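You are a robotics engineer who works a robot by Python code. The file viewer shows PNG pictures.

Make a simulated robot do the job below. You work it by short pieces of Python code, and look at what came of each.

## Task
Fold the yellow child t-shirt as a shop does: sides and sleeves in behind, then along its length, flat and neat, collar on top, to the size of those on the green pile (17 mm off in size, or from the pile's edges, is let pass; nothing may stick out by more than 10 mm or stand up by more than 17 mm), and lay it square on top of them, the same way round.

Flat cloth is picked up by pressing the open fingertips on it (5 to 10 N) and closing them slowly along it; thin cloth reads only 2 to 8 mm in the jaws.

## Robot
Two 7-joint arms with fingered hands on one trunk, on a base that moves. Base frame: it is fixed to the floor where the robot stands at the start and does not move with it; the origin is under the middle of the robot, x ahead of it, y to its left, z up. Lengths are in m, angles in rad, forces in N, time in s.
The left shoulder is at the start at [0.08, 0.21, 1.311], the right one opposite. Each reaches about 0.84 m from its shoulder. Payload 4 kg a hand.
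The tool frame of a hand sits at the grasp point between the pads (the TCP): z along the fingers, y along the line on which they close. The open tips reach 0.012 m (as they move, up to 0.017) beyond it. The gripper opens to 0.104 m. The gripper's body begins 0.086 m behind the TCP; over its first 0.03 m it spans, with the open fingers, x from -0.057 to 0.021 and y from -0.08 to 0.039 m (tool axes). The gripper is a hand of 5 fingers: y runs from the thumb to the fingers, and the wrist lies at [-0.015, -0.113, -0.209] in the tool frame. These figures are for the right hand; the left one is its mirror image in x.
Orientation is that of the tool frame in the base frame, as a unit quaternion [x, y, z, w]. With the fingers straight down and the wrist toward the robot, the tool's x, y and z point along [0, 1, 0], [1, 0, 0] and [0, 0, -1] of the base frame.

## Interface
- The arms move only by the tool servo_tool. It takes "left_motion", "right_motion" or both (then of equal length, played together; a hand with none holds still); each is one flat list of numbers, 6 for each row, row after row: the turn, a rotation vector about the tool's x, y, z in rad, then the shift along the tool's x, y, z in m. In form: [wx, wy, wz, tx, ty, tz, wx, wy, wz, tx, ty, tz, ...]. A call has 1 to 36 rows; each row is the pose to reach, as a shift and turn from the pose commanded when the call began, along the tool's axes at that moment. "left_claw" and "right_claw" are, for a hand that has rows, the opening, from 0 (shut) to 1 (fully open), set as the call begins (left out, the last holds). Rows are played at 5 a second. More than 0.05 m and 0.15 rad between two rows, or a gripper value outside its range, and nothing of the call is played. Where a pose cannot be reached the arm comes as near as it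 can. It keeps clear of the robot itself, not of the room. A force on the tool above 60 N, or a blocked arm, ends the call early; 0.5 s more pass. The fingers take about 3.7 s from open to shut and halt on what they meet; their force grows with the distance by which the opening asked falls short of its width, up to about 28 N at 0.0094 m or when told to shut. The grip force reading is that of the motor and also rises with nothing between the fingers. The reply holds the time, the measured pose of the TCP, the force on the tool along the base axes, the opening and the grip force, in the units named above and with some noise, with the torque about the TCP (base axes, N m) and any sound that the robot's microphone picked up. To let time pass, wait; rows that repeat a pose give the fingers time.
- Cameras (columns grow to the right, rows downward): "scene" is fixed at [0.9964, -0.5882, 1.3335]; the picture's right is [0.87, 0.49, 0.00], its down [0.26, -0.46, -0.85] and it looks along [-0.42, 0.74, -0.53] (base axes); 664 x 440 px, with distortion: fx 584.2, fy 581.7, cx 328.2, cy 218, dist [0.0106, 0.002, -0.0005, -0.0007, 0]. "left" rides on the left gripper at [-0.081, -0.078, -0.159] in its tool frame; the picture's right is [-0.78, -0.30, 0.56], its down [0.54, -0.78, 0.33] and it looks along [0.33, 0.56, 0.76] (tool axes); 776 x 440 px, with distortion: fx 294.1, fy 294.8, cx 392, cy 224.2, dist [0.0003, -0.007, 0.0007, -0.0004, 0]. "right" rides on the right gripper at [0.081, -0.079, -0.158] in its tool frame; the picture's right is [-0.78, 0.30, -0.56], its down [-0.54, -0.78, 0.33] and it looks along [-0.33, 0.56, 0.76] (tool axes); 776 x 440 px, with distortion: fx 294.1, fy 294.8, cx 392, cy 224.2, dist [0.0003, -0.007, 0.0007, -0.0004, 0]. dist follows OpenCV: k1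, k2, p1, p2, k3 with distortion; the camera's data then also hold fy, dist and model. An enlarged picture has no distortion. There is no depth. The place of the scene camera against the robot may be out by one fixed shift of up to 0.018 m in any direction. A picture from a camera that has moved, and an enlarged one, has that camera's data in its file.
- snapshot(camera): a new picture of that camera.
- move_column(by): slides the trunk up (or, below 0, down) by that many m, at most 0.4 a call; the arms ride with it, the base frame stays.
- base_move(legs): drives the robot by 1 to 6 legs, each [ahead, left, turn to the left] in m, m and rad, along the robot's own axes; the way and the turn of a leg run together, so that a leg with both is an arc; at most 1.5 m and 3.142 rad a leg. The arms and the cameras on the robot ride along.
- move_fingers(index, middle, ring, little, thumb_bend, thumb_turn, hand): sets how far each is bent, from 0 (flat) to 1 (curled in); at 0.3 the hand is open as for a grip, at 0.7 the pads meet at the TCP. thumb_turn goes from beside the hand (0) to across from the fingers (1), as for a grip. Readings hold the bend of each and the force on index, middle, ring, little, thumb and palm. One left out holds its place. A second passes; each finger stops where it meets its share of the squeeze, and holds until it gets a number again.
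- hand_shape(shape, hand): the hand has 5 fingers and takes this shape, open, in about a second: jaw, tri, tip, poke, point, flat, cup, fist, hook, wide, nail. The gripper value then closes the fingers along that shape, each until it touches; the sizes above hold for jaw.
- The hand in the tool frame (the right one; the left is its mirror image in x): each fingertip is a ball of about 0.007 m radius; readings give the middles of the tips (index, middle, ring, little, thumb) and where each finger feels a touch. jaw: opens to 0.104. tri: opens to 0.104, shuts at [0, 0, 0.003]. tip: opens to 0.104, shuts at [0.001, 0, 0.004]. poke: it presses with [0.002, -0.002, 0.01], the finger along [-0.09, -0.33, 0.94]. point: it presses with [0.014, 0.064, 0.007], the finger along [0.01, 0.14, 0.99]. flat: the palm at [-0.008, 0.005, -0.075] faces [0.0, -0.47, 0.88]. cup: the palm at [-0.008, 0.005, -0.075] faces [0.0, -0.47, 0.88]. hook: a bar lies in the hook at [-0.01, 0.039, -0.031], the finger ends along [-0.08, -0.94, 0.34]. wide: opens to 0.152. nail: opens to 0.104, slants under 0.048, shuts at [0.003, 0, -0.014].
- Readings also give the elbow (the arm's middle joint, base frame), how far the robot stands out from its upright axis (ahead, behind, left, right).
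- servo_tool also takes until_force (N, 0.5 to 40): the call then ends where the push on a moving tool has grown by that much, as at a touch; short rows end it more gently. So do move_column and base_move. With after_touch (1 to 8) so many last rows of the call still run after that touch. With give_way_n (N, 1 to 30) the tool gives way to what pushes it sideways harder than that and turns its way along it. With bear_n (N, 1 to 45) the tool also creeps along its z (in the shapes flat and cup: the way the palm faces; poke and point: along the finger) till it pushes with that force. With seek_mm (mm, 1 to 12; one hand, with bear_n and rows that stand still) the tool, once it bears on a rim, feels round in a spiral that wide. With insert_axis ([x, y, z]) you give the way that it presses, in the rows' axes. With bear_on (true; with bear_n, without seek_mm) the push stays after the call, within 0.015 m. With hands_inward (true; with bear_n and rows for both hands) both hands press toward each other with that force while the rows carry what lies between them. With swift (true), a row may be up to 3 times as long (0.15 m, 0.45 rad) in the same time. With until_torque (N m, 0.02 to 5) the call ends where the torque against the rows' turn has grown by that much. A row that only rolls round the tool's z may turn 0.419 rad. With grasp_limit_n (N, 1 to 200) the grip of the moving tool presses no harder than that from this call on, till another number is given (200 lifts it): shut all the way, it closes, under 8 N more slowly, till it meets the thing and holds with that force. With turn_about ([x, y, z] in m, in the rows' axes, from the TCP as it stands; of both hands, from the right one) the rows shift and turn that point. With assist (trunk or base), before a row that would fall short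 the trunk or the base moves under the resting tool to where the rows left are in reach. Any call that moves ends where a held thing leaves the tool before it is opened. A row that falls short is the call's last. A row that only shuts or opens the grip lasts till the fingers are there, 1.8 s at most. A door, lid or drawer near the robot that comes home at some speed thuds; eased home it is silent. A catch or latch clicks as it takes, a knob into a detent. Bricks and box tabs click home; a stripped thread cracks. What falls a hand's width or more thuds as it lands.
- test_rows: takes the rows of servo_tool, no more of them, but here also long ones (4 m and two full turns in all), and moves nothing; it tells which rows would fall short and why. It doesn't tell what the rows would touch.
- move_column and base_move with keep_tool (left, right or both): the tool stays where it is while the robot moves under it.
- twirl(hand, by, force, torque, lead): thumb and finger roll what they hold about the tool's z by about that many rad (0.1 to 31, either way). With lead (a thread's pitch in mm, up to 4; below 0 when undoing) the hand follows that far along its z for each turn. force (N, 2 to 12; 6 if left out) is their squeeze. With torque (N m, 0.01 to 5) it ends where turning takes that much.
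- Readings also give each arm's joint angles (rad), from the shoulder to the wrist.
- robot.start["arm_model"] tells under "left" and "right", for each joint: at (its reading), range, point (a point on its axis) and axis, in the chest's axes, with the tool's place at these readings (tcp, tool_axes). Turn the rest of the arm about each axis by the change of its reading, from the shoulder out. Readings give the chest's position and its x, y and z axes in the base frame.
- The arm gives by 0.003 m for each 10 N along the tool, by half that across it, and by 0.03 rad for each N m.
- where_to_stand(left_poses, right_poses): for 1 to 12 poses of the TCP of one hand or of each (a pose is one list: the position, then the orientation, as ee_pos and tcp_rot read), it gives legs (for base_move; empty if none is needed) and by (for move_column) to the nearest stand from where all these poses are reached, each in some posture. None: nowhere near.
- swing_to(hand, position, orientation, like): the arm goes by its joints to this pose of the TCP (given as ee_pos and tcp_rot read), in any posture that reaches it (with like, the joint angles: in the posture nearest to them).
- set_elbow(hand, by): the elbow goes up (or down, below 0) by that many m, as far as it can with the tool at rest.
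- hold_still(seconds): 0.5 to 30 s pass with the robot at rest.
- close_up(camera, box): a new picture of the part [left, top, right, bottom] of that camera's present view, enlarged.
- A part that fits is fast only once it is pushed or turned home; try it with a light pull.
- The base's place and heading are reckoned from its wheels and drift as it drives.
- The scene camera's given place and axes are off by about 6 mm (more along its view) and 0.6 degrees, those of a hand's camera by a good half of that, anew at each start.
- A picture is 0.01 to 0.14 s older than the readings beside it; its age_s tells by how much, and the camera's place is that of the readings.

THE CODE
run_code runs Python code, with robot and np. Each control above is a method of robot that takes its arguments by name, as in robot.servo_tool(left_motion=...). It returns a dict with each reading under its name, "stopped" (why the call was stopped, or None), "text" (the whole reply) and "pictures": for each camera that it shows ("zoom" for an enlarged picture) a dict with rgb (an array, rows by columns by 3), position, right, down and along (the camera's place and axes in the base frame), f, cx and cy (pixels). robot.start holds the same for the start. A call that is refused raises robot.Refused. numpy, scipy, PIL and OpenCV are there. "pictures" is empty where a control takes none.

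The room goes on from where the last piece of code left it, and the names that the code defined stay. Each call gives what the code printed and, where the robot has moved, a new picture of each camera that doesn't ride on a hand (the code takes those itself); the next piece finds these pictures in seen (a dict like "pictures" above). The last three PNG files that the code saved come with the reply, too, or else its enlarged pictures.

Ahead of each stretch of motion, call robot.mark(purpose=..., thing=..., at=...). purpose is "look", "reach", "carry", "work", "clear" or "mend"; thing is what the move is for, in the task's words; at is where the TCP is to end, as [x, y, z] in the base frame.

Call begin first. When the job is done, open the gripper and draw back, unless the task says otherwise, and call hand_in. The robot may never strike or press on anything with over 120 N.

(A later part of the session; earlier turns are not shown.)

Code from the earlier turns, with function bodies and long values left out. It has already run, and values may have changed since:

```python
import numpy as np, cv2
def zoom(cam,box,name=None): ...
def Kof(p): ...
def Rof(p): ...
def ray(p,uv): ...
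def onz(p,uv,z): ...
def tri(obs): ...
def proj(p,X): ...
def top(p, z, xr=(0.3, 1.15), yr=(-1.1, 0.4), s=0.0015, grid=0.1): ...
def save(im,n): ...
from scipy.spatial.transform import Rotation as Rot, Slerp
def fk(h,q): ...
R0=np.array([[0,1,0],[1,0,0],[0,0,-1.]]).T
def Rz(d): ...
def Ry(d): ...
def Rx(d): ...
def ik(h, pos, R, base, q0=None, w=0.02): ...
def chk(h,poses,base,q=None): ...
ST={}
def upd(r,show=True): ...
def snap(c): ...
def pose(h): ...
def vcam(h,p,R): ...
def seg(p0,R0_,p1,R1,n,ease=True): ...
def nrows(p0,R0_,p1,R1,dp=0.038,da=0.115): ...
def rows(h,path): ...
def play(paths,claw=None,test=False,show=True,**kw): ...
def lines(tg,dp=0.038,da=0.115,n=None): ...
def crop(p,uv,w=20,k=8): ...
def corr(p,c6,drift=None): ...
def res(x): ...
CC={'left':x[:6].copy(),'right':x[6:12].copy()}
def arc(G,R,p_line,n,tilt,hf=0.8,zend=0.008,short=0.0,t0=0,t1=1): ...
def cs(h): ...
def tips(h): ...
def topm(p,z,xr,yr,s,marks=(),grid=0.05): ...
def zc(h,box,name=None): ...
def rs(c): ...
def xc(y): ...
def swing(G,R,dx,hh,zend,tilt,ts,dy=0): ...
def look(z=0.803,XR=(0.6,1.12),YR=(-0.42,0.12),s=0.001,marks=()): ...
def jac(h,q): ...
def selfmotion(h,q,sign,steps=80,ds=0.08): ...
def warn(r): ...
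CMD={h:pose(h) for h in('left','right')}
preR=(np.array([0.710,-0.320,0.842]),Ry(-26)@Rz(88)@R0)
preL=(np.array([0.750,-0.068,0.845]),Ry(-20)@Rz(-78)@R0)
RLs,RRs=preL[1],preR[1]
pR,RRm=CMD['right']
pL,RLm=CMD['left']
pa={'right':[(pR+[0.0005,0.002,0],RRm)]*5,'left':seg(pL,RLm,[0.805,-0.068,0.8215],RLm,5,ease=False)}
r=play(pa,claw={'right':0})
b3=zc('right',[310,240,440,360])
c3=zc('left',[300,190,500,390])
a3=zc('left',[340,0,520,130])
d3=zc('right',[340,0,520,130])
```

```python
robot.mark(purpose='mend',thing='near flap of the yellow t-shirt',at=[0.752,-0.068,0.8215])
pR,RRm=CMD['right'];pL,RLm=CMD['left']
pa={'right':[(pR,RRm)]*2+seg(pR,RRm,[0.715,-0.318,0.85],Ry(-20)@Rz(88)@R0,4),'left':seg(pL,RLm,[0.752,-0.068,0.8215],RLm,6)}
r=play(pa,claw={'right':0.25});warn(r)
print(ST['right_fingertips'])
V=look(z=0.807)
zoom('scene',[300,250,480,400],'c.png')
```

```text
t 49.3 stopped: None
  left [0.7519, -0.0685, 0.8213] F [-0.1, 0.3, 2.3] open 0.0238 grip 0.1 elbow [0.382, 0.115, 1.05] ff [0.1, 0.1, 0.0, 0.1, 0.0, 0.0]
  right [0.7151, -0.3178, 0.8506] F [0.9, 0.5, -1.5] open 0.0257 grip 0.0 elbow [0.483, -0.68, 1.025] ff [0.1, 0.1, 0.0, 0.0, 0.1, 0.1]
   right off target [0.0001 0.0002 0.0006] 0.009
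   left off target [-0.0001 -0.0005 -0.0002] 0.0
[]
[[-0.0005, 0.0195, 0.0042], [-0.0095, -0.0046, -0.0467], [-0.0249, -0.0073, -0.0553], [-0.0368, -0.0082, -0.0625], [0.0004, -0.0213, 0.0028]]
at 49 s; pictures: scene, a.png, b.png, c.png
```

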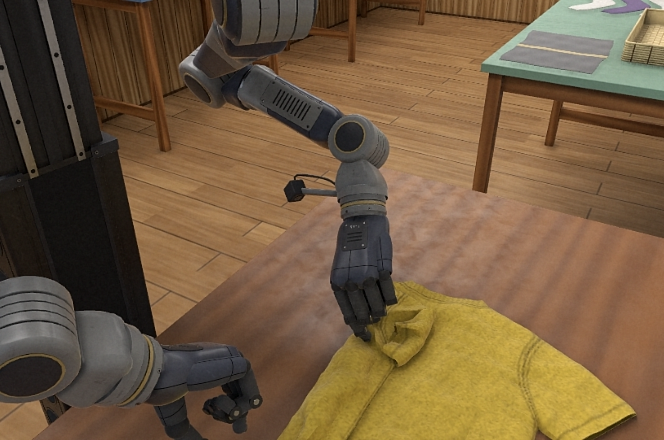

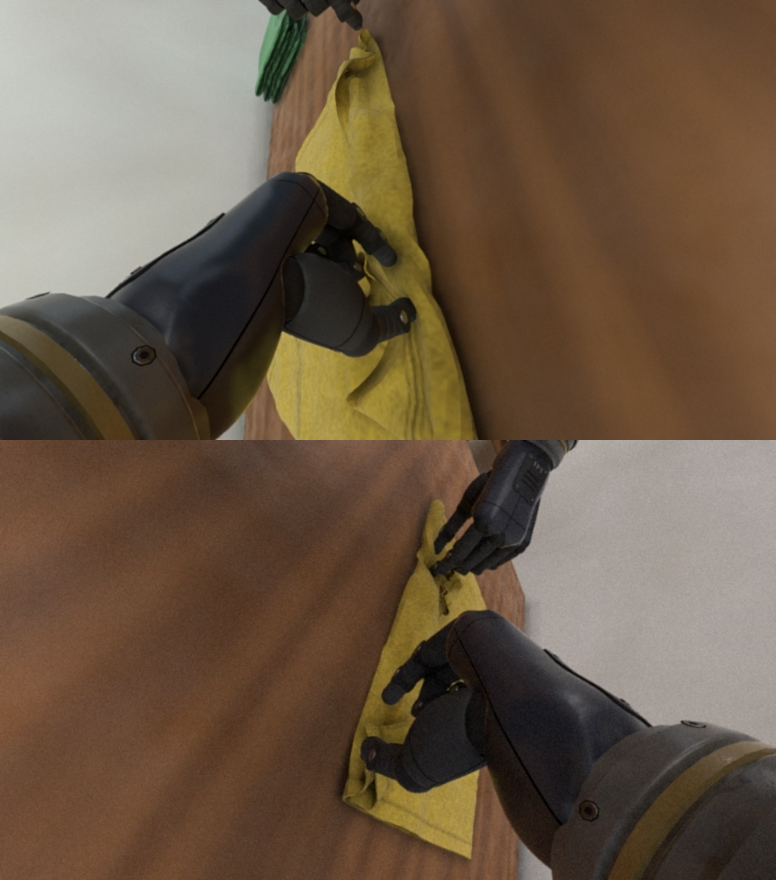

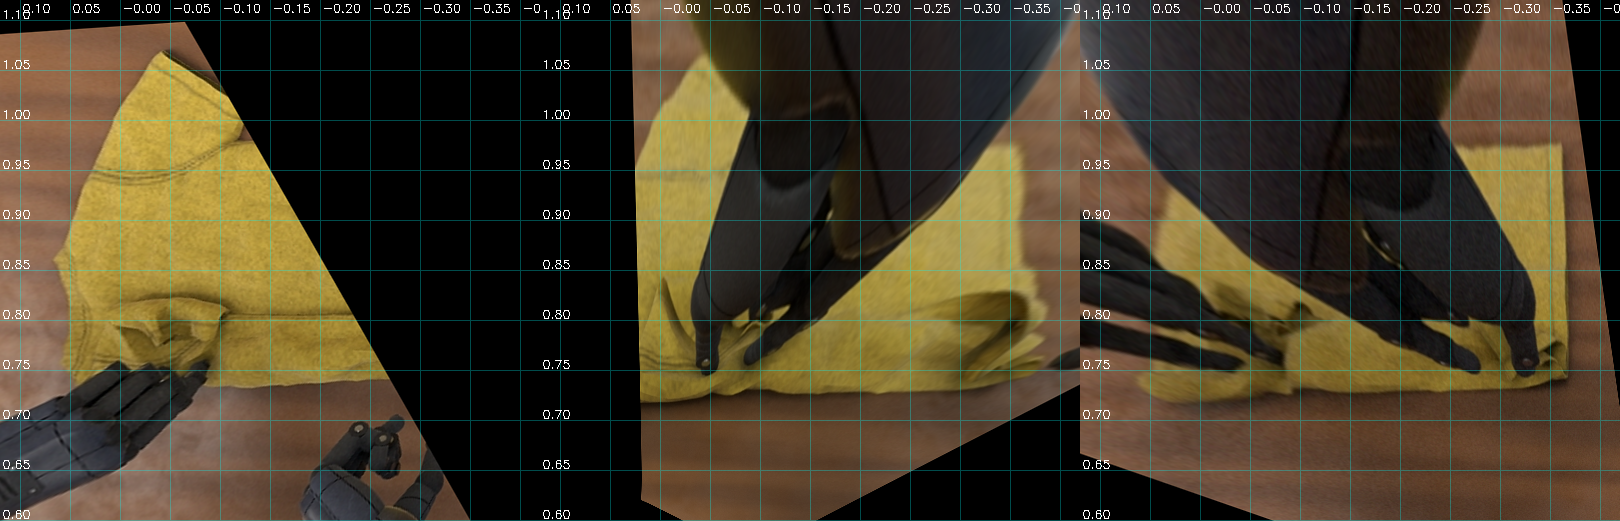

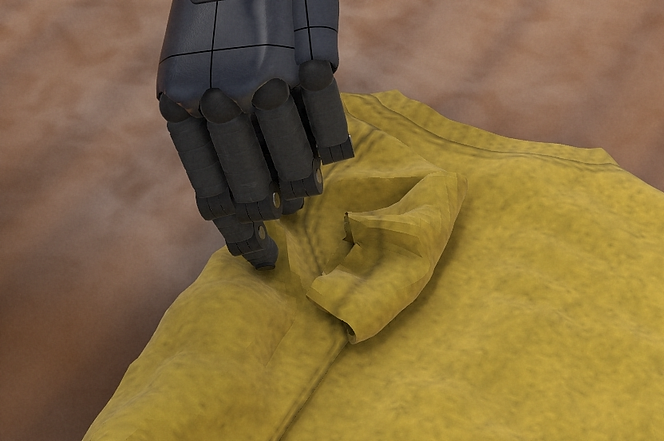

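```python
def gridz(p,step=50):
    im=p['rgb'].copy()
    for u in range(0,im.shape[1],step):
        cv2.line(im,(u,0),(u,8),(255,255,255),1); cv2.putText(im,str(u),(u+2,18),0,0.35,(255,255,255),1)
    for v in range(0,im.shape[0],step):
        cv2.line(im,(0,v),(8,v),(255,255,255),1); cv2.putText(im,str(v),(10,v+4),0,0.35,(255,255,255),1)
    return im
sz=corr(zoom('scene',[350,280,460,380]),CC['scene'])
d4=zc('right',[400,100,490,185]);b4=zc('right',[330,260,430,380]);a4=zc('left',[320,20,410,110])
save(np.vstack([gridz(d4),gridz(b4)]),'a.png');save(gridz(sz),'b.png');save(gridz(a4),'c.png')
```

```text
at 49 s; pictures: a.png, b.png, c.png
```

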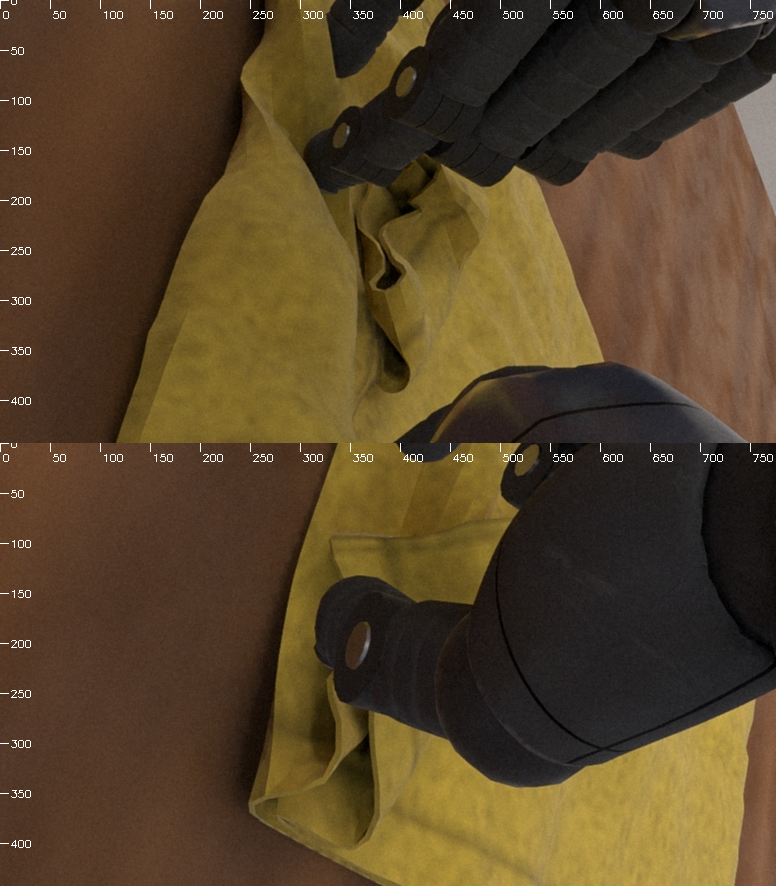

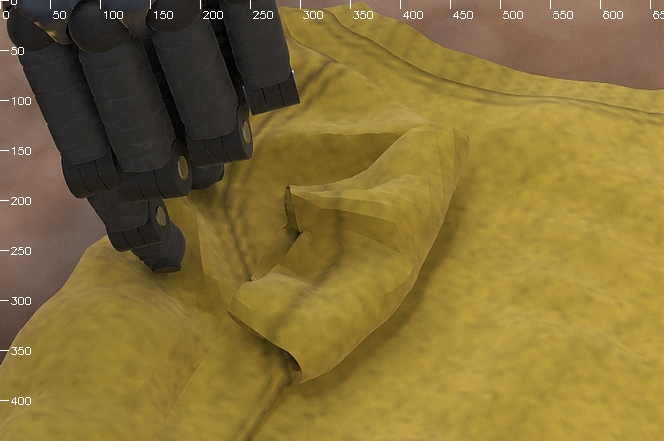

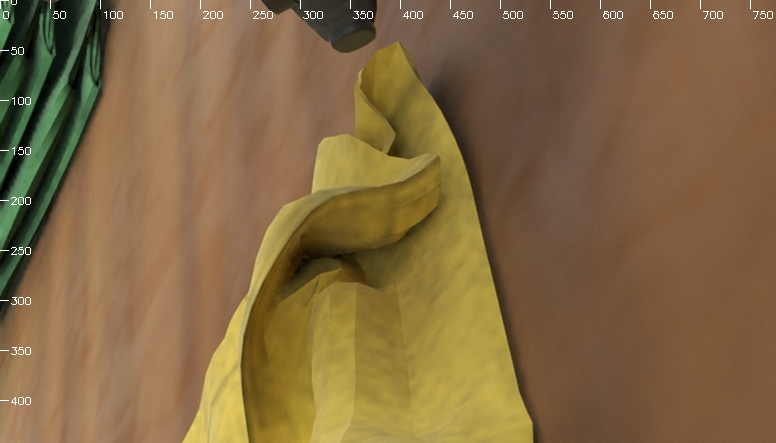

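```python
print('cuff low',tri([(d4,(373,289)),(sz,(228,311))]))
print('cuff low top',tri([(d4,(398,262)),(sz,(243,283))]))
print('cuff mid',tri([(d4,(420,208)),(sz,(300,232))]))
print('cuff ridge',tri([(d4,(432,165)),(sz,(288,187))]))
print('crease',tri([(d4,(405,388)),(sz,(303,381))]))
print('hem tip',tri([(b4,(331,95)),(a4,(439,157))]))
print('fold hem',tri([(b4,(249,361)),(a4,(399,42))]))
print('fold kink',tri([(d4,(241,75)),(sz,(107,237))]))
print(tri([(b4,(365,405)),(a4,(322,139))]))
print(tips('left'))
```

```text
cuff low (array([ 0.7853, -0.1025,  0.8154]), [0.0005, 0.0005])
cuff low top (array([ 0.7859, -0.0943,  0.8202]), [0.0001, 0.0001])
cuff mid (array([ 0.791 , -0.0661,  0.8191]), [0.0003, 0.0003])
cuff ridge (array([ 0.7836, -0.0589,  0.8256]), [0.0017, 0.0017])
crease (array([ 0.8124, -0.1109,  0.8116]), [0.001, 0.001])
hem tip (array([ 0.7379, -0.3116,  0.808 ]), [0.0009, 0.0009])
fold hem (array([ 0.7431, -0.3661,  0.8073]), [0.0003, 0.0003])
fold kink (array([ 0.7334, -0.0766,  0.8001]), [0.0004, 0.0004])
(array([ 0.772 , -0.3648,  0.8129]), [0.0007, 0.0007])
[[ 0.7567 -0.0874  0.8188]
 [ 0.7433 -0.0627  0.8696]
 [ 0.7549 -0.0558  0.881 ]
 [ 0.7629 -0.054   0.8921]
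 [ 0.7486 -0.0491  0.817 ]]
at 49 s; pictures: none, as the robot has not moved
```

```python
qn=np.array([1.2,0.9,-1.8,2.0,1.0,-0.8,-0.6])
qRn=np.array(ST['right_joint angles'])
for base in [(0.4707,-0.2251,-10.2,1.211),(0.42,-0.2,0,1.211),(0.40,-0.22,0,1.19)]:
    print(base)
    chk('left',[((0.79,-0.06,0.825),Ry(-45)@Rz(-85)@R0),((0.82,-0.06,0.86),Ry(5)@Rz(-85)@R0),((0.865,-0.06,0.84),Ry(55)@Rz(-85)@R0)],base,qn)
    chk('right',[((0.745,-0.312,0.82),Ry(-35)@Rz(88)@R0),((0.825,-0.355,0.835),Ry(55)@Rz(88)@R0)],base,qRn)
    print(' far')
    chk('left',[((1.03,-0.06,0.813),Rz(-28)@R0),((0.78,-0.06,0.835),Ry(-35)@Rz(-28)@R0)],base,qn)
    chk('right',[((0.96,-0.34,0.813),R0),((0.87,-0.34,0.83),Ry(-35)@R0)],base,qRn)
```

```text
(0.4707, -0.2251, -10.2, 1.211)
left [ 0.79  -0.06   0.825] err 0.026 0.153 q [ 1.86  1.35 -2.56  2.15  1.16 -0.08 -1.35] elbow [0.54 0.26 1.16]
left [ 0.82 -0.06  0.86] err 0.000 0.000 q [ 1.53  1.3  -1.98  1.94  1.76 -0.97 -1.02] elbow [0.63 0.26 1.14]
left [ 0.865 -0.06   0.84 ] err 0.000 0.000 q [ 0.87  1.05 -1.67  0.87  2.09 -1.78 -0.95] elbow [0.77 0.15 1.06]
right [ 0.745 -0.312  0.82 ] err 0.000 0.000 q [ 1.15  1.05 -2.55  2.16 -0.11 -0.51  0.01] elbow [ 0.56 -0.71  1.08]
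right [ 0.825 -0.355  0.835] err 0.000 0.000 q [ 0.23  1.01 -1.46  0.63  2.03 -1.82 -0.99] elbow [ 0.73 -0.56  1.05]
 far
left [ 1.03  -0.06   0.813] err 0.000 0.000 q [ 1.01  0.45 -0.98  1.55  0.57 -1.18 -0.32] elbow [0.65 0.07 0.94]
left [ 0.78  -0.06   0.835] err 0.000 0.000 q [ 0.95 -0.96  0.13  2.11  1.48 -1.11 -2.16] elbow [ 0.4  -0.21  1.05]
right [ 0.96  -0.34   0.813] err 0.000 0.000 q [ 0.43  0.55 -1.25  1.58  0.12 -1.25  0.72] elbow [ 0.62 -0.55  0.95]
right [ 0.87 -0.34  0.83] err 0.000 0.000 q [-0.03 -0.45 -0.44  1.87 -1.07 -0.33  0.94] elbow [ 0.36 -0.43  0.95]
(0.42, -0.2, 0, 1.211)
left [ 0.79  -0.06   0.825] err 0.000 0.000 q [ 1.5   1.14 -2.5   2.04 -0.48 -0.2   0.27] elbow [0.51 0.29 1.1 ]
left [ 0.82 -0.06  0.86] err 0.000 0.000 q [ 1.01  1.26 -1.83  1.66 -1.33  0.99  2.18] elbow [0.63 0.26 1.12]
left [ 0.865 -0.06   0.84 ] err 0.000 0.002 q [ 0.13  1.12 -1.43  0.08 -1.08  1.95  1.94] elbow [0.76 0.06 1.08]
right [ 0.745 -0.312  0.82 ] err 0.000 0.000 q [ 1.39  1.17 -2.52  2.14 -0.04 -0.36 -0.02] elbow [ 0.54 -0.69  1.11]
right [ 0.825 -0.355  0.835] err 0.000 0.000 q [ 0.39  1.14 -1.85  0.5  -0.74  1.81  1.99] elbow [ 0.74 -0.53  1.09]
 far
left [ 1.03  -0.06   0.813] err 0.000 0.000 q [ 0.59  0.84 -1.19  1.18  0.8  -0.93 -0.05] elbow [0.67 0.15 1.01]
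left [ 0.78  -0.06   0.835] err 0.025 0.128 q [ 1.59  0.98 -2.56  2.12 -0.67 -0.64  1.18] elbow [0.48 0.27 1.06]
right [ 0.96  -0.34   0.813] err 0.000 0.000 q [ 0.7   0.56 -1.23  1.56  0.18 -1.2   0.61] elbow [ 0.6  -0.52  0.95]
right [ 0.87 -0.34  0.83] err 0.000 0.000 q [ 0.3  -0.45 -0.39  1.88 -0.48 -0.22  0.33] elbow [ 0.35 -0.37  0.95]
(0.4, -0.22, 0, 1.19)
left [ 0.79  -0.06   0.825] err 0.000 0.000 q [ 1.53  1.2  -2.39  2.05  0.16 -0.13 -0.31] elbow [0.48 0.28 1.09]
left [ 0.82 -0.06  0.86] err 0.000 0.000 q [ 1.03  1.09 -1.56  1.6   1.66 -1.29 -0.97] elbow [0.6  0.23 1.05]
left [ 0.865 -0.06   0.84 ] err 0.005 0.028 q [ 0.14  1.18 -1.42  0.04  2.04 -2.   -1.22] elbow [0.75 0.05 1.07]
right [ 0.745 -0.312  0.82 ] err 0.000 0.000 q [ 1.31  1.13 -2.39  2.16  0.19 -0.46 -0.18] elbow [ 0.54 -0.7   1.08]
right [ 0.825 -0.355  0.835] err 0.000 0.000 q [ 0.3   1.08 -1.37  0.42  2.   -1.92 -1.06] elbow [ 0.72 -0.53  1.05]
 far
left [ 1.03  -0.06   0.813] err 0.000 0.000 q [ 0.59  0.93 -1.19  1.12  0.9  -0.94 -0.11] elbow [0.66 0.14 1.01]
left [ 0.78  -0.06   0.835] err 0.000 0.000 q [ 0.08 -0.64  0.03  2.12  0.98 -0.48 -1.34] elbow [ 0.28 -0.03  0.96]
right [ 0.96  -0.34   0.813] err 0.000 0.000 q [ 0.6   0.73 -1.28  1.51  0.28 -1.23  0.75] elbow [ 0.63 -0.56  0.96]
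right [ 0.87 -0.34  0.83] err 0.000 0.000 q [ 1.14  0.78 -2.31  1.89 -0.76 -1.15  1.68] elbow [ 0.56 -0.63  0.99]
at 49 s; pictures: none, as the robot has not moved
```

```python
def curbase():
    x,y,hd=ST['robot x, y, heading']; c=ST['chest position']; return (c[0]-0.0027,c[1],np.degrees(hd),c[2])
def fkw(h,q,base=None):
    base=base or curbase(); p,R,pts=fk(h,q); B=Rz(base[2]); o=np.array([base[0]+0.0027,base[1],base[3]])
    return B@p+o,B@R,pts@B.T+o
base=curbase();print(base)
qa,_,_,_=ik('left',(0.752,-0.068,0.89),Ry(-20)@Rz(-78)@R0,base,np.array(ST['left_joint angles']),w=0.0)
qb,e,er,el=ik('left',(0.775,-0.06,0.89),Ry(-22)@Rz(-85)@R0,base,qn)
print(qa,qb,e,er,el)
for t in np.linspace(0,1,9):
    p,R,pts=fkw('left',qa+(qb-qa)*t); print(round(t,2),np.round(p,3),np.round(R[:,2],2),'elbow',np.round(pts[3],2))
chk('left',[((0.785,-0.06,0.825),Ry(-22)@Rz(-85)@R0),((0.82,-0.06,0.86),Ry(10)@Rz(-85)@R0),((0.865,-0.06,0.84),Ry(45)@Rz(-85)@R0)],base,qb)
```

```text
(0.4703, -0.2255, np.float64(-10.198648753328653), 1.2112)
[-0.527  -0.97    0.79    2.4265  1.2159 -1.076  -1.3977] [ 1.6734  1.7377 -2.4841  2.3629  1.0644 -0.0782 -0.6995] 3.5097785566435855e-05 0.00015144894213362902 [0.5935 0.2616 1.2766]
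0.0 [ 0.752 -0.068  0.89 ] [ 0.34 -0.   -0.94] elbow [0.38 0.12 1.05]
0.12 [ 0.81  -0.188  0.964] [ 0.49 -0.37 -0.79] elbow [0.41 0.04 0.98]
0.25 [ 0.863 -0.252  1.094] [ 0.66 -0.59 -0.48] elbow [ 0.48 -0.02  0.93]
0.38 [ 0.868 -0.281  1.215] [ 0.71 -0.68 -0.17] elbow [ 0.58 -0.02  0.91]
0.5 [ 0.836 -0.309  1.271] [ 0.66 -0.75 -0.02] elbow [0.67 0.02 0.93]
0.62 [ 0.813 -0.334  1.235] [ 0.62 -0.78 -0.11] elbow [0.73 0.1  0.98]
0.75 [ 0.82  -0.316  1.124] [ 0.62 -0.68 -0.39] elbow [0.72 0.19 1.07]
0.88 [ 0.827 -0.219  0.99 ] [ 0.58 -0.4  -0.71] elbow [0.67 0.25 1.17]
1.0 [ 0.775 -0.06   0.89 ] [ 0.37  0.   -0.93] elbow [0.6  0.26 1.28]
left [ 0.785 -0.06   0.825] err 0.000 0.000 q [ 1.69  1.46 -2.56  2.17  0.96 -0.14 -0.78] elbow [0.59 0.27 1.2 ]
left [ 0.82 -0.06  0.86] err 0.000 0.000 q [ 1.5   1.24 -1.92  1.87  1.78 -1.09 -0.99] elbow [0.64 0.25 1.12]
left [ 0.865 -0.06   0.84 ] err 0.000 0.000 q [ 0.99  1.07 -1.68  1.08  2.01 -1.65 -0.96] elbow [0.75 0.17 1.07]
at 49 s; pictures: none, as the robot has not moved
```

```python
def curve3(pA,ptsA,pB,polyB):
    polyB=np.array(polyB,float); dense=np.vstack([np.linspace(polyB[i],polyB[i+1],25) for i in range(len(polyB)-1)])
    for uv in ptsA:
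        c=[tri([(pA,uv),(pB,q)]) for q in dense]; i=int(np.argmin([k[1][0] for k in c])); print(uv,np.round(dense[i]),c[i])
curve3(b4,[(331,95),(365,95),(400,96),(430,95),(460,90),(495,78)],a4,[(439,157),(400,183),(330,190),(295,225),(262,270),(245,320),(240,380),(245,440)])
for X in [(0.748,-0.312,0.817),(0.755,-0.312,0.82),(0.755,-0.296,0.82),(0.755,-0.328,0.82)]: print(X,proj(b4,X),proj(a4,X))
```

```text
(331, 95) [432. 161.] (array([ 0.7387, -0.3114,  0.8083]), [0.0001, 0.0001])
(365, 95) [402. 182.] (array([ 0.7445, -0.3085,  0.8126]), [0.0, 0.0])
(400, 96) [368. 186.] (array([ 0.7483, -0.3069,  0.8191]), [0.0001, 0.0001])
(430, 95) [336. 189.] (array([ 0.7514, -0.3052,  0.8249]), [0.0001, 0.0001])
(460, 90) [311. 209.] (array([ 0.756 , -0.3016,  0.8287]), [0.0001, 0.0001])
(495, 78) [283. 242.] (array([ 0.7622, -0.2955,  0.8326]), [0.0, 0.0])
(0.748, -0.312, 0.817) [[384.6642 116.6476]] [[374.3024 175.8135]]
(0.755, -0.312, 0.82) [[413.2707 131.1906]] [[345.8327 196.1018]]
(0.755, -0.296, 0.82) [[432.5925  66.6695]] [[351.7778 241.5674]]
(0.755, -0.328, 0.82) [[392.4652 200.6664]] [[340.1725 152.8146]]
at 49 s; pictures: none, as the robot has not moved
```

```python
robot.mark(purpose='mend',thing='hem corner of the yellow t-shirt',at=[0.751,-0.309,0.822])
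RRs=Ry(-28)@Rz(88)@R0
pa={'right':seg(*CMD['right'],[0.735,-0.311,0.829],RRs,3,ease=False)+[(np.array(p),RRs) for p in[(0.745,-0.3095,0.824),(0.7505,-0.309,0.822)]]}
r=play(pa,claw={'right':0.18});warn(r)
b5=zc('right',[320,250,440,360]);a5=zc('left',[320,10,410,110])
r=play({'right':[CMD['right']]*5},claw={'right':0.008},grasp_limit_n=6);warn(r)
print(ST['right_fingertips'])
b6=zc('right',[320,250,440,360]);a6=zc('left',[320,10,410,110])
save(np.vstack([np.hstack([b5['rgb'],a5['rgb']]),np.hstack([b6['rgb'],a6['rgb']])]),'a.png')
```

```text
t 50.7 stopped: None
  left [0.7525, -0.0678, 0.8207] F [-1.1, -0.1, 2.9] open 0.0238 grip 0.0 elbow [0.382, 0.115, 1.049] ff [0.0, 0.0, 0.0, 0.1, 0.1, 0.0]
  right [0.7499, -0.3085, 0.8219] F [-1.5, -0.3, 1.5] open 0.0179 grip 0.1 elbow [0.484, -0.665, 1.007] ff [0.0, 0.1, 0.0, 0.0, 0.0, 0.0]
   right off target [-0.0006  0.0005 -0.0001] 0.006
[]
t 53.2 stopped: None
  left [0.7525, -0.0678, 0.8207] F [-1.1, -0.2, 2.9] open 0.0238 grip 0.1 elbow [0.382, 0.115, 1.049] ff [0.0, 0.0, 0.0, 0.0, 0.0, 0.1]
  right [0.7499, -0.309, 0.8218] F [-1.6, -0.2, 1.4] open 0.0 grip 6.6 elbow [0.484, -0.665, 1.007] ff [0.1, 0.1, 0.1, 0.0, 0.1, 0.0]
   right off target [ 0.     -0.0005 -0.0001] 0.0
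[]
[[0.0018, 0.006, 0.0051], [-0.0092, -0.003, -0.0593], [-0.0247, -0.0058, -0.0652], [-0.0373, -0.0067, -0.0702], [0.0006, -0.0085, 0.0041]]
at 53 s; pictures: scene, a.png
```

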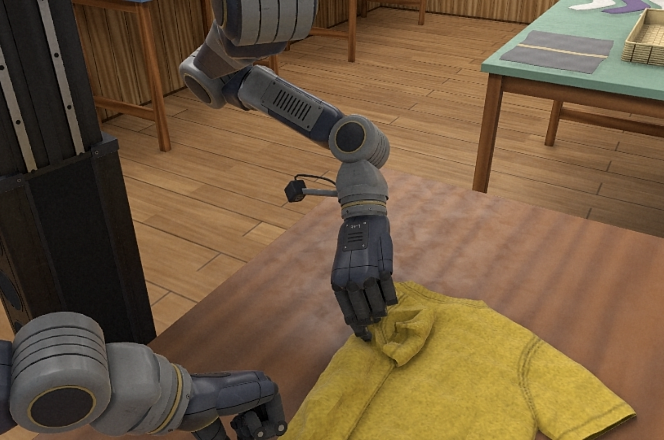

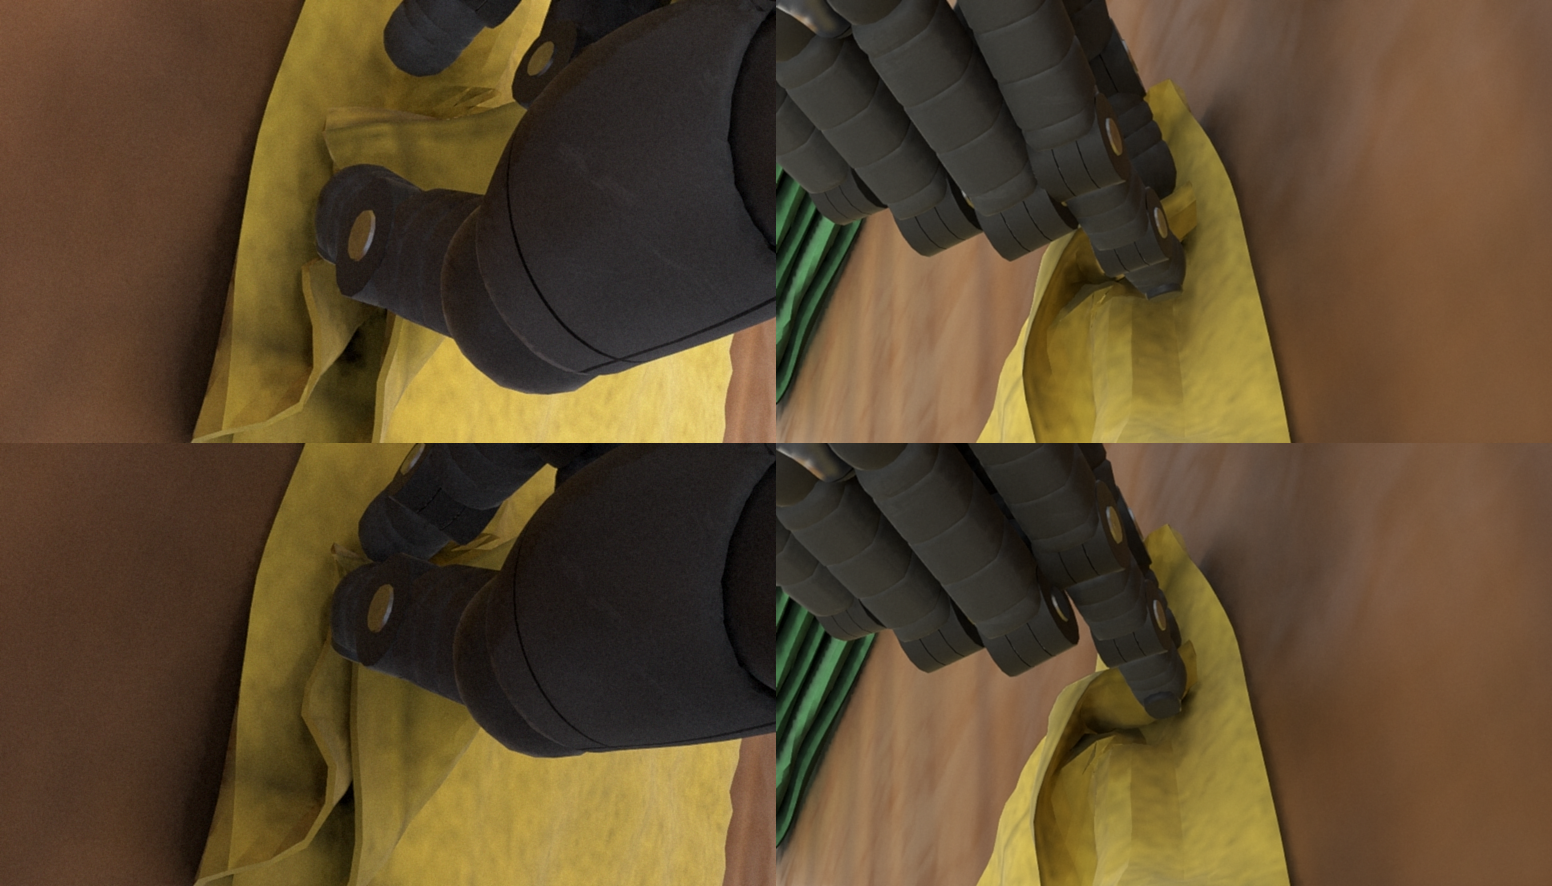

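```python
from scipy.interpolate import CubicSpline
def spline(h,wps,Rend,n,Rmid=None):
    p0,Rs=CMD[h]; Pp=np.vstack([p0,np.array(wps,float)])
    d=np.r_[0,np.cumsum(np.linalg.norm(np.diff(Pp,axis=0),axis=1))]; d/=d[-1]
    sp_=CubicSpline(d,Pp,bc_type='natural')
    sl=Slerp([0,1],Rot.from_matrix([Rs,Rend])) if Rmid is None else Slerp([0,0.5,1],Rot.from_matrix([Rs,Rmid,Rend]))
    out=[]
    for i in range(1,n+1):
        t=i/n; t=0.7*t+0.3*(t*t*(3-2*t)); out.append((sp_(t),sl(t).as_matrix()))
    return out
robot.mark(purpose='mend',thing='hem corner of the yellow t-shirt',at=[0.823,-0.351,0.832])
pa={'right':spline('right',[(0.762,-0.323,0.846),(0.79,-0.339,0.856),(0.812,-0.347,0.846),(0.823,-0.351,0.832)],Ry(42)@Rz(88)@R0,12)}
print(robot.test_rows(right_motion=rows('right',pa['right']))['text'].split('\n')[0])
r=play(pa);warn(r)
V=look(z=0.807)
b6=zc('right',[280,200,480,420]);a6=zc('left',[260,10,420,140])
save(np.vstack([b6['rgb'],a6['rgb']]),'c.png')
```

```text
every row is in reach
t 56.1 stopped: None
  left [0.7529, -0.0677, 0.8205] F [-1.1, -0.2, 2.9] open 0.0238 grip 0.1 elbow [0.382, 0.115, 1.05] ff [0.0, 0.0, 0.0, 0.1, 0.0, 0.0]
  right [0.8237, -0.3509, 0.8321] F [0.3, -0.7, 0.1] open 0.0 grip 6.0 elbow [0.704, -0.595, 1.031] ff [0.0, 0.0, 0.0, 0.1, 0.0, 0.0]
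   right off target [0.0007 0.0001 0.0001] 0.007
[]
at 56 s; pictures: scene, a.png, b.png, c.png
```

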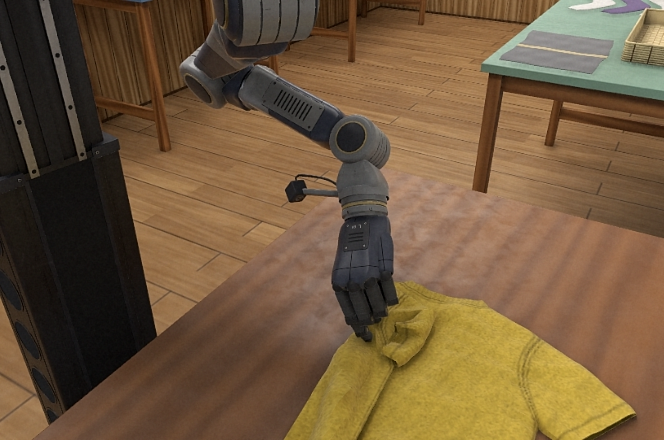

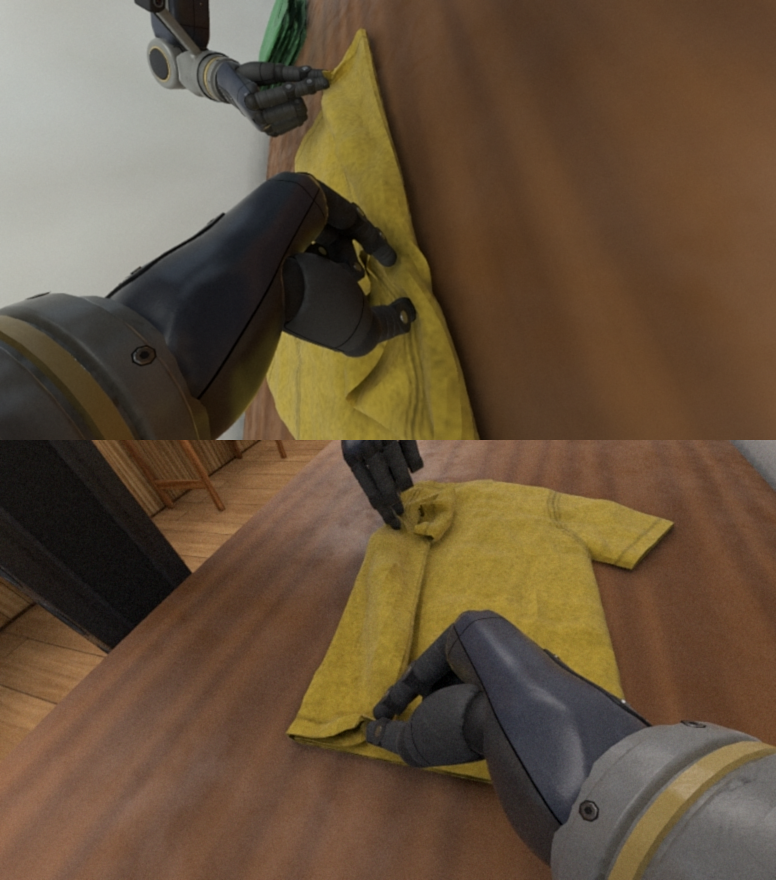

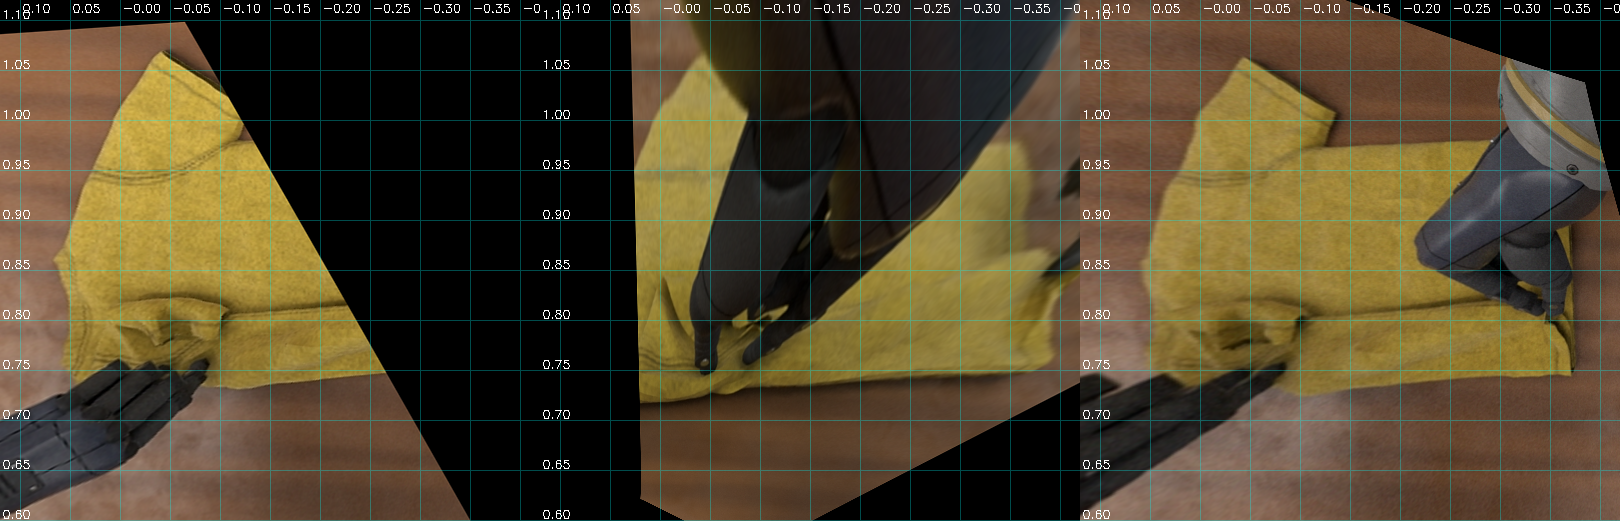

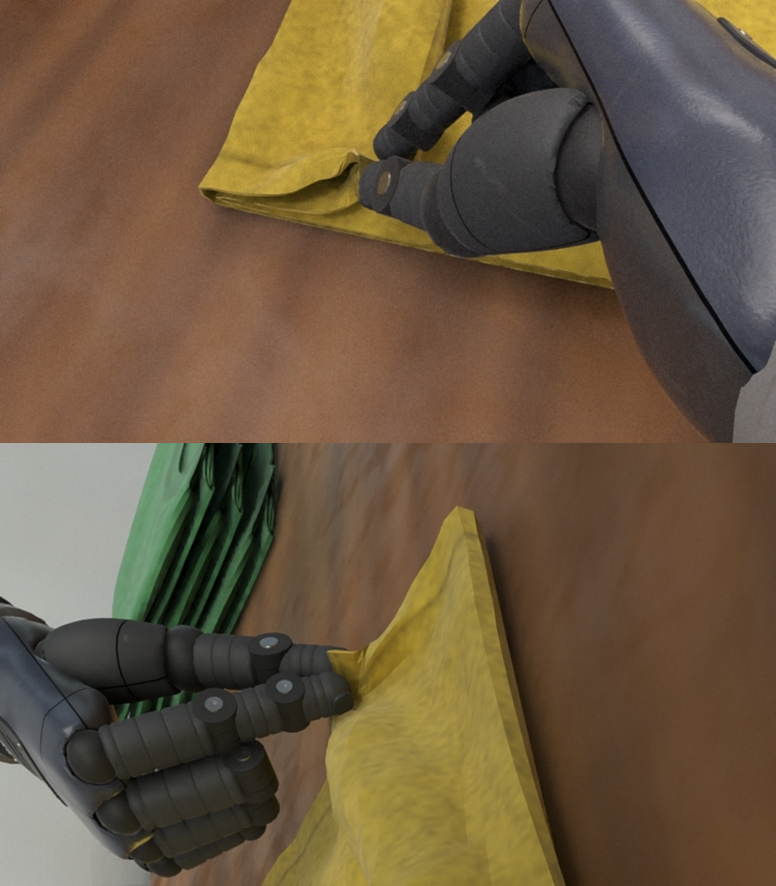

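```python
pR,RRm=CMD['right']
r=play({'right':seg(pR,RRm,[0.803,-0.353,0.826],RRm,4)});warn(r)
r5=cs('right')
robot.mark(purpose='clear',thing='hem corner of the yellow t-shirt',at=[0.82,-0.33,0.88])
pR,RRm=CMD['right']
r=play({'right':[(pR,RRm)]*2+spline('right',[(0.818,-0.353,0.842),(0.82,-0.33,0.885)],Ry(15)@Rz(88)@R0,5)},claw={'right':0.22});warn(r)
r6=cs('right')
save(np.hstack([topm(p,0.807,(0.68,1.02),(-0.42,0.12),0.0008) for p in(r5,r6)]),'b.png')
save(r6['rgb'],'a.png')
```

```text
t 57.4 stopped: None
  left [0.7529, -0.0678, 0.8205] F [-1.1, -0.2, 2.9] open 0.0238 grip 0.1 elbow [0.382, 0.115, 1.05] ff [0.0, 0.0, 0.0, 0.0, 0.1, 0.1]
  right [0.8029, -0.3534, 0.8254] F [2.3, 1.9, -0.2] open 0.0 grip 5.7 elbow [0.687, -0.606, 1.024] ff [0.1, 0.0, 0.0, 0.1, 0.0, 0.1]
   right off target [-0.0001 -0.0004 -0.0006] 0.005
[]
t 60.0 stopped: None
  left [0.753, -0.0679, 0.8206] F [-1.1, 0.1, 2.9] open 0.0238 grip 0.1 elbow [0.382, 0.115, 1.05] ff [0.0, 0.0, 0.0, 0.0, 0.0, 0.0]
  right [0.8206, -0.3305, 0.8861] F [0.0, -0.7, -2.0] open 0.0226 grip 0.0 elbow [0.662, -0.64, 1.036] ff [0.1, 0.1, 0.0, 0.0, 0.0, 0.1]
   right off target [ 0.0006 -0.0005  0.0011] 0.008
[]
at 60 s; pictures: scene, b.png, a.png
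```

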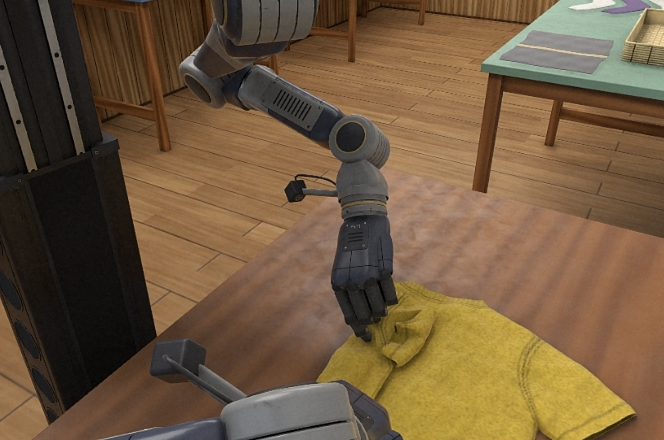

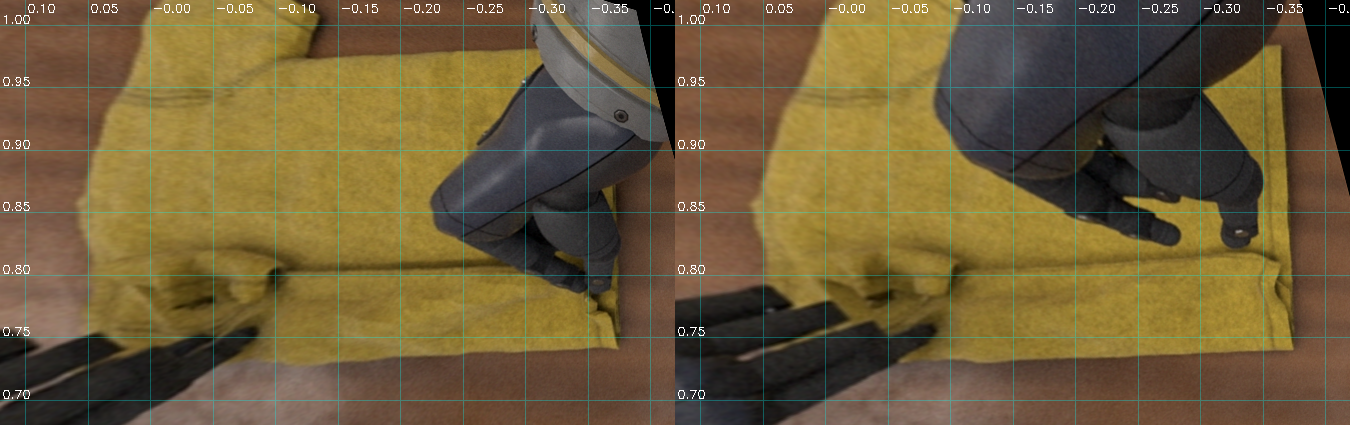

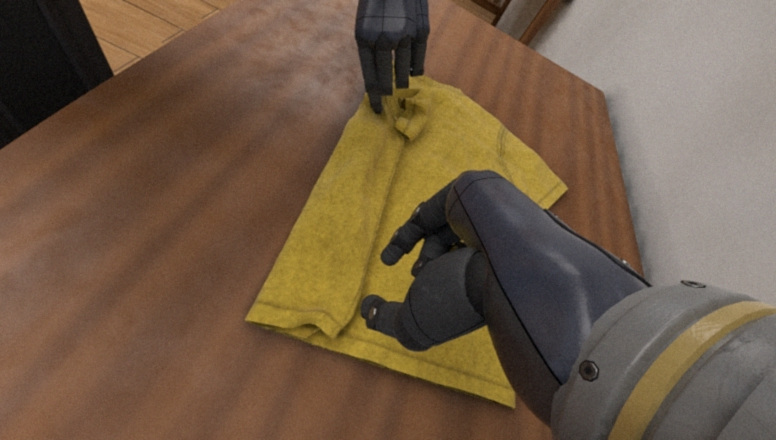

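```python
sz=corr(zoom('scene',[350,280,460,380]),CC['scene'])
d4=zc('right',[375,75,445,150])
save(gridz(d4),'a.png');save(gridz(sz),'b.png')
Rg=Ry(-38)@Rz(-84)@R0
for tl_,yw in[(25,-75),(18,-72),(12,-70)]:
    pa=spline('left',[(0.755,-0.064,0.838),(0.772,-0.06,0.838),(0.785,-0.059,0.823)],Rg,6)
    keep=CMD['left'];CMD['left']=pa[-1]
    pa+=spline('left',[(0.795,-0.058,0.848),(0.825,-0.056,0.858),(0.852,-0.054,0.846),(0.864,-0.053,0.83)],Ry(tl_)@Rz(yw)@R0,12)
    CMD['left']=keep
    print(tl_,yw,robot.test_rows(left_motion=rows('left',pa))['text'].split('\n')[0])
```

```text
25 -75 every row is in reach
18 -72 every row is in reach
12 -70 every row is in reach
at 60 s; pictures: scene, a.png, b.png
```

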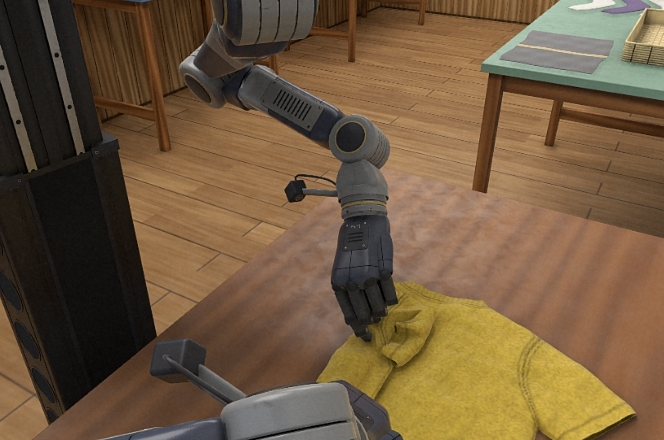

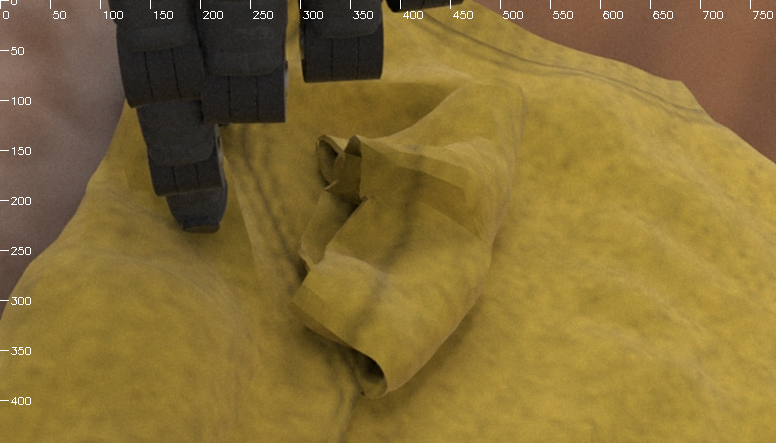

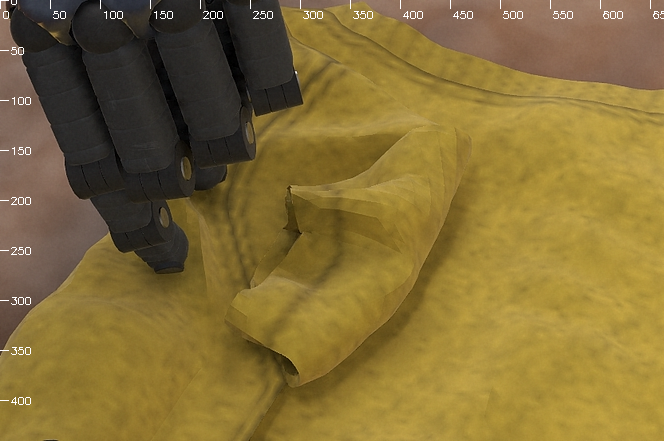

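```python
robot.mark(purpose='mend',thing='near cuff of the yellow t-shirt',at=[0.785,-0.057,0.823])
r=play({'left':spline('left',[(0.753,-0.066,0.832),(0.766,-0.058,0.84)],Rg,4)},claw={'left':0.18});warn(r)
c4=zc('left',[310,220,460,370]);d4=zc('right',[375,75,445,150]);sz=corr(zoom('scene',[350,280,460,380]),CC['scene'])
save(np.vstack([gridz(c4),gridz(d4)]),'a.png');save(gridz(sz),'b.png');print(tips('left'))
```

```text
t 61.0 stopped: stopped in row 4 (left hand): the held thing left the tool; the commanded pose is now the measured one
  left [0.7626, -0.0603, 0.8376] F [0.0, 0.1, 1.8] open 0.0164 grip 0.1 elbow [0.345, 0.057, 1.059] ff [0.1, 0.1, 0.0, 0.1, 0.1, 0.0]
  right [0.8205, -0.33, 0.8856] F [-0.9, -0.6, -0.5] open 0.0226 grip 0.1 elbow [0.662, -0.64, 1.035] ff [0.0, 0.0, 0.0, 0.0, 0.1, 0.1]
   left off target [-0.0034 -0.0023 -0.0024] 0.053
['stopped in row 4 (left hand): the held thing left the tool; the commanded pose is now the measured one']
[[ 0.766  -0.0756  0.8352]
 [ 0.7425 -0.0563  0.881 ]
 [ 0.7503 -0.0499  0.8976]
 [ 0.755  -0.0487  0.9089]
 [ 0.7629 -0.0434  0.8337]]
at 61 s; pictures: scene, a.png, b.png
```

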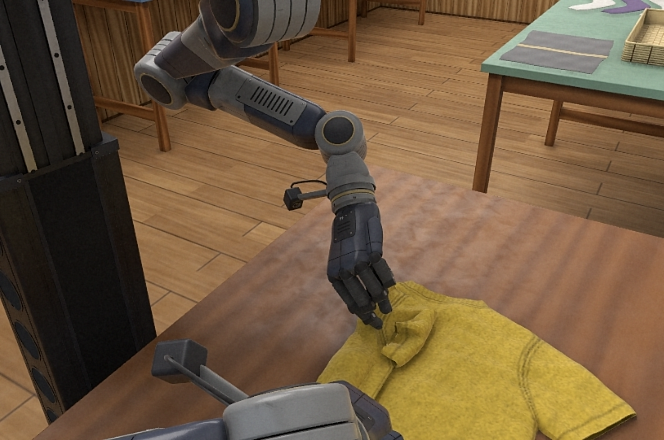

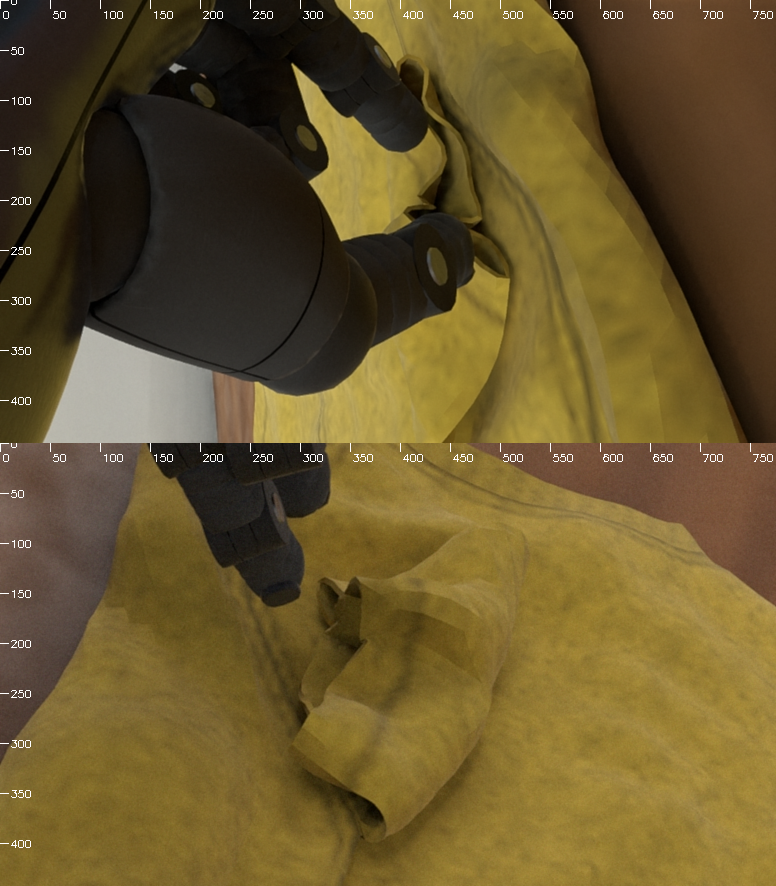

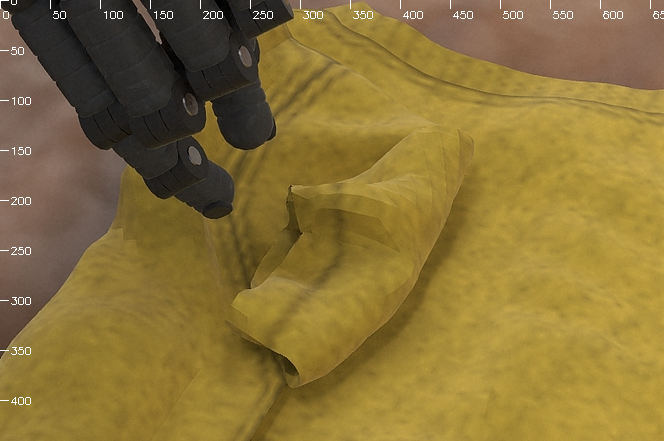

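```python
print('ridge',tri([(c4,(405,212)),(d4,(356,135)),(sz,(290,186))]))
print('valley',tri([(c4,(420,195)),(d4,(363,200)),(sz,(300,232))]))
print('low',tri([(c4,(405,60)),(d4,(293,300)),(sz,(228,315))]))
for q in [(322,137),(327,189),(325,160)]: print('top',q,tri([(c4,(510,277)),(d4,q)]),tri([(c4,(480,222)),(d4,q)]))
print(onz(c4,(510,277),0.81),onz(c4,(480,222),0.812))
```

```text
ridge (array([ 0.7828, -0.058 ,  0.8268]), [0.0007, 0.0014, 0.0008])
valley (array([ 0.7902, -0.0652,  0.818 ]), [0.0012, 0.0016, 0.0004])
low (array([ 0.7854, -0.1032,  0.8154]), [0.0019, 0.002, 0.0002])
top (322, 137) (array([ 0.7749, -0.0378,  0.8078]), [0.0006, 0.0006]) (array([ 0.7741, -0.0499,  0.8142]), [0.0013, 0.0013])
top (327, 189) (array([ 0.7823, -0.0413,  0.8009]), [0.0032, 0.0032]) (array([ 0.7814, -0.054 ,  0.8078]), [0.0012, 0.0012])
top (325, 160) (array([ 0.7783, -0.0393,  0.8048]), [0.0017, 0.0017]) (array([ 0.7774, -0.0517,  0.8114]), [0.0003, 0.0003])
[ 0.772  -0.0367  0.81  ] [ 0.7758 -0.0513  0.812 ]
at 61 s; pictures: none, as the robot has not moved
```

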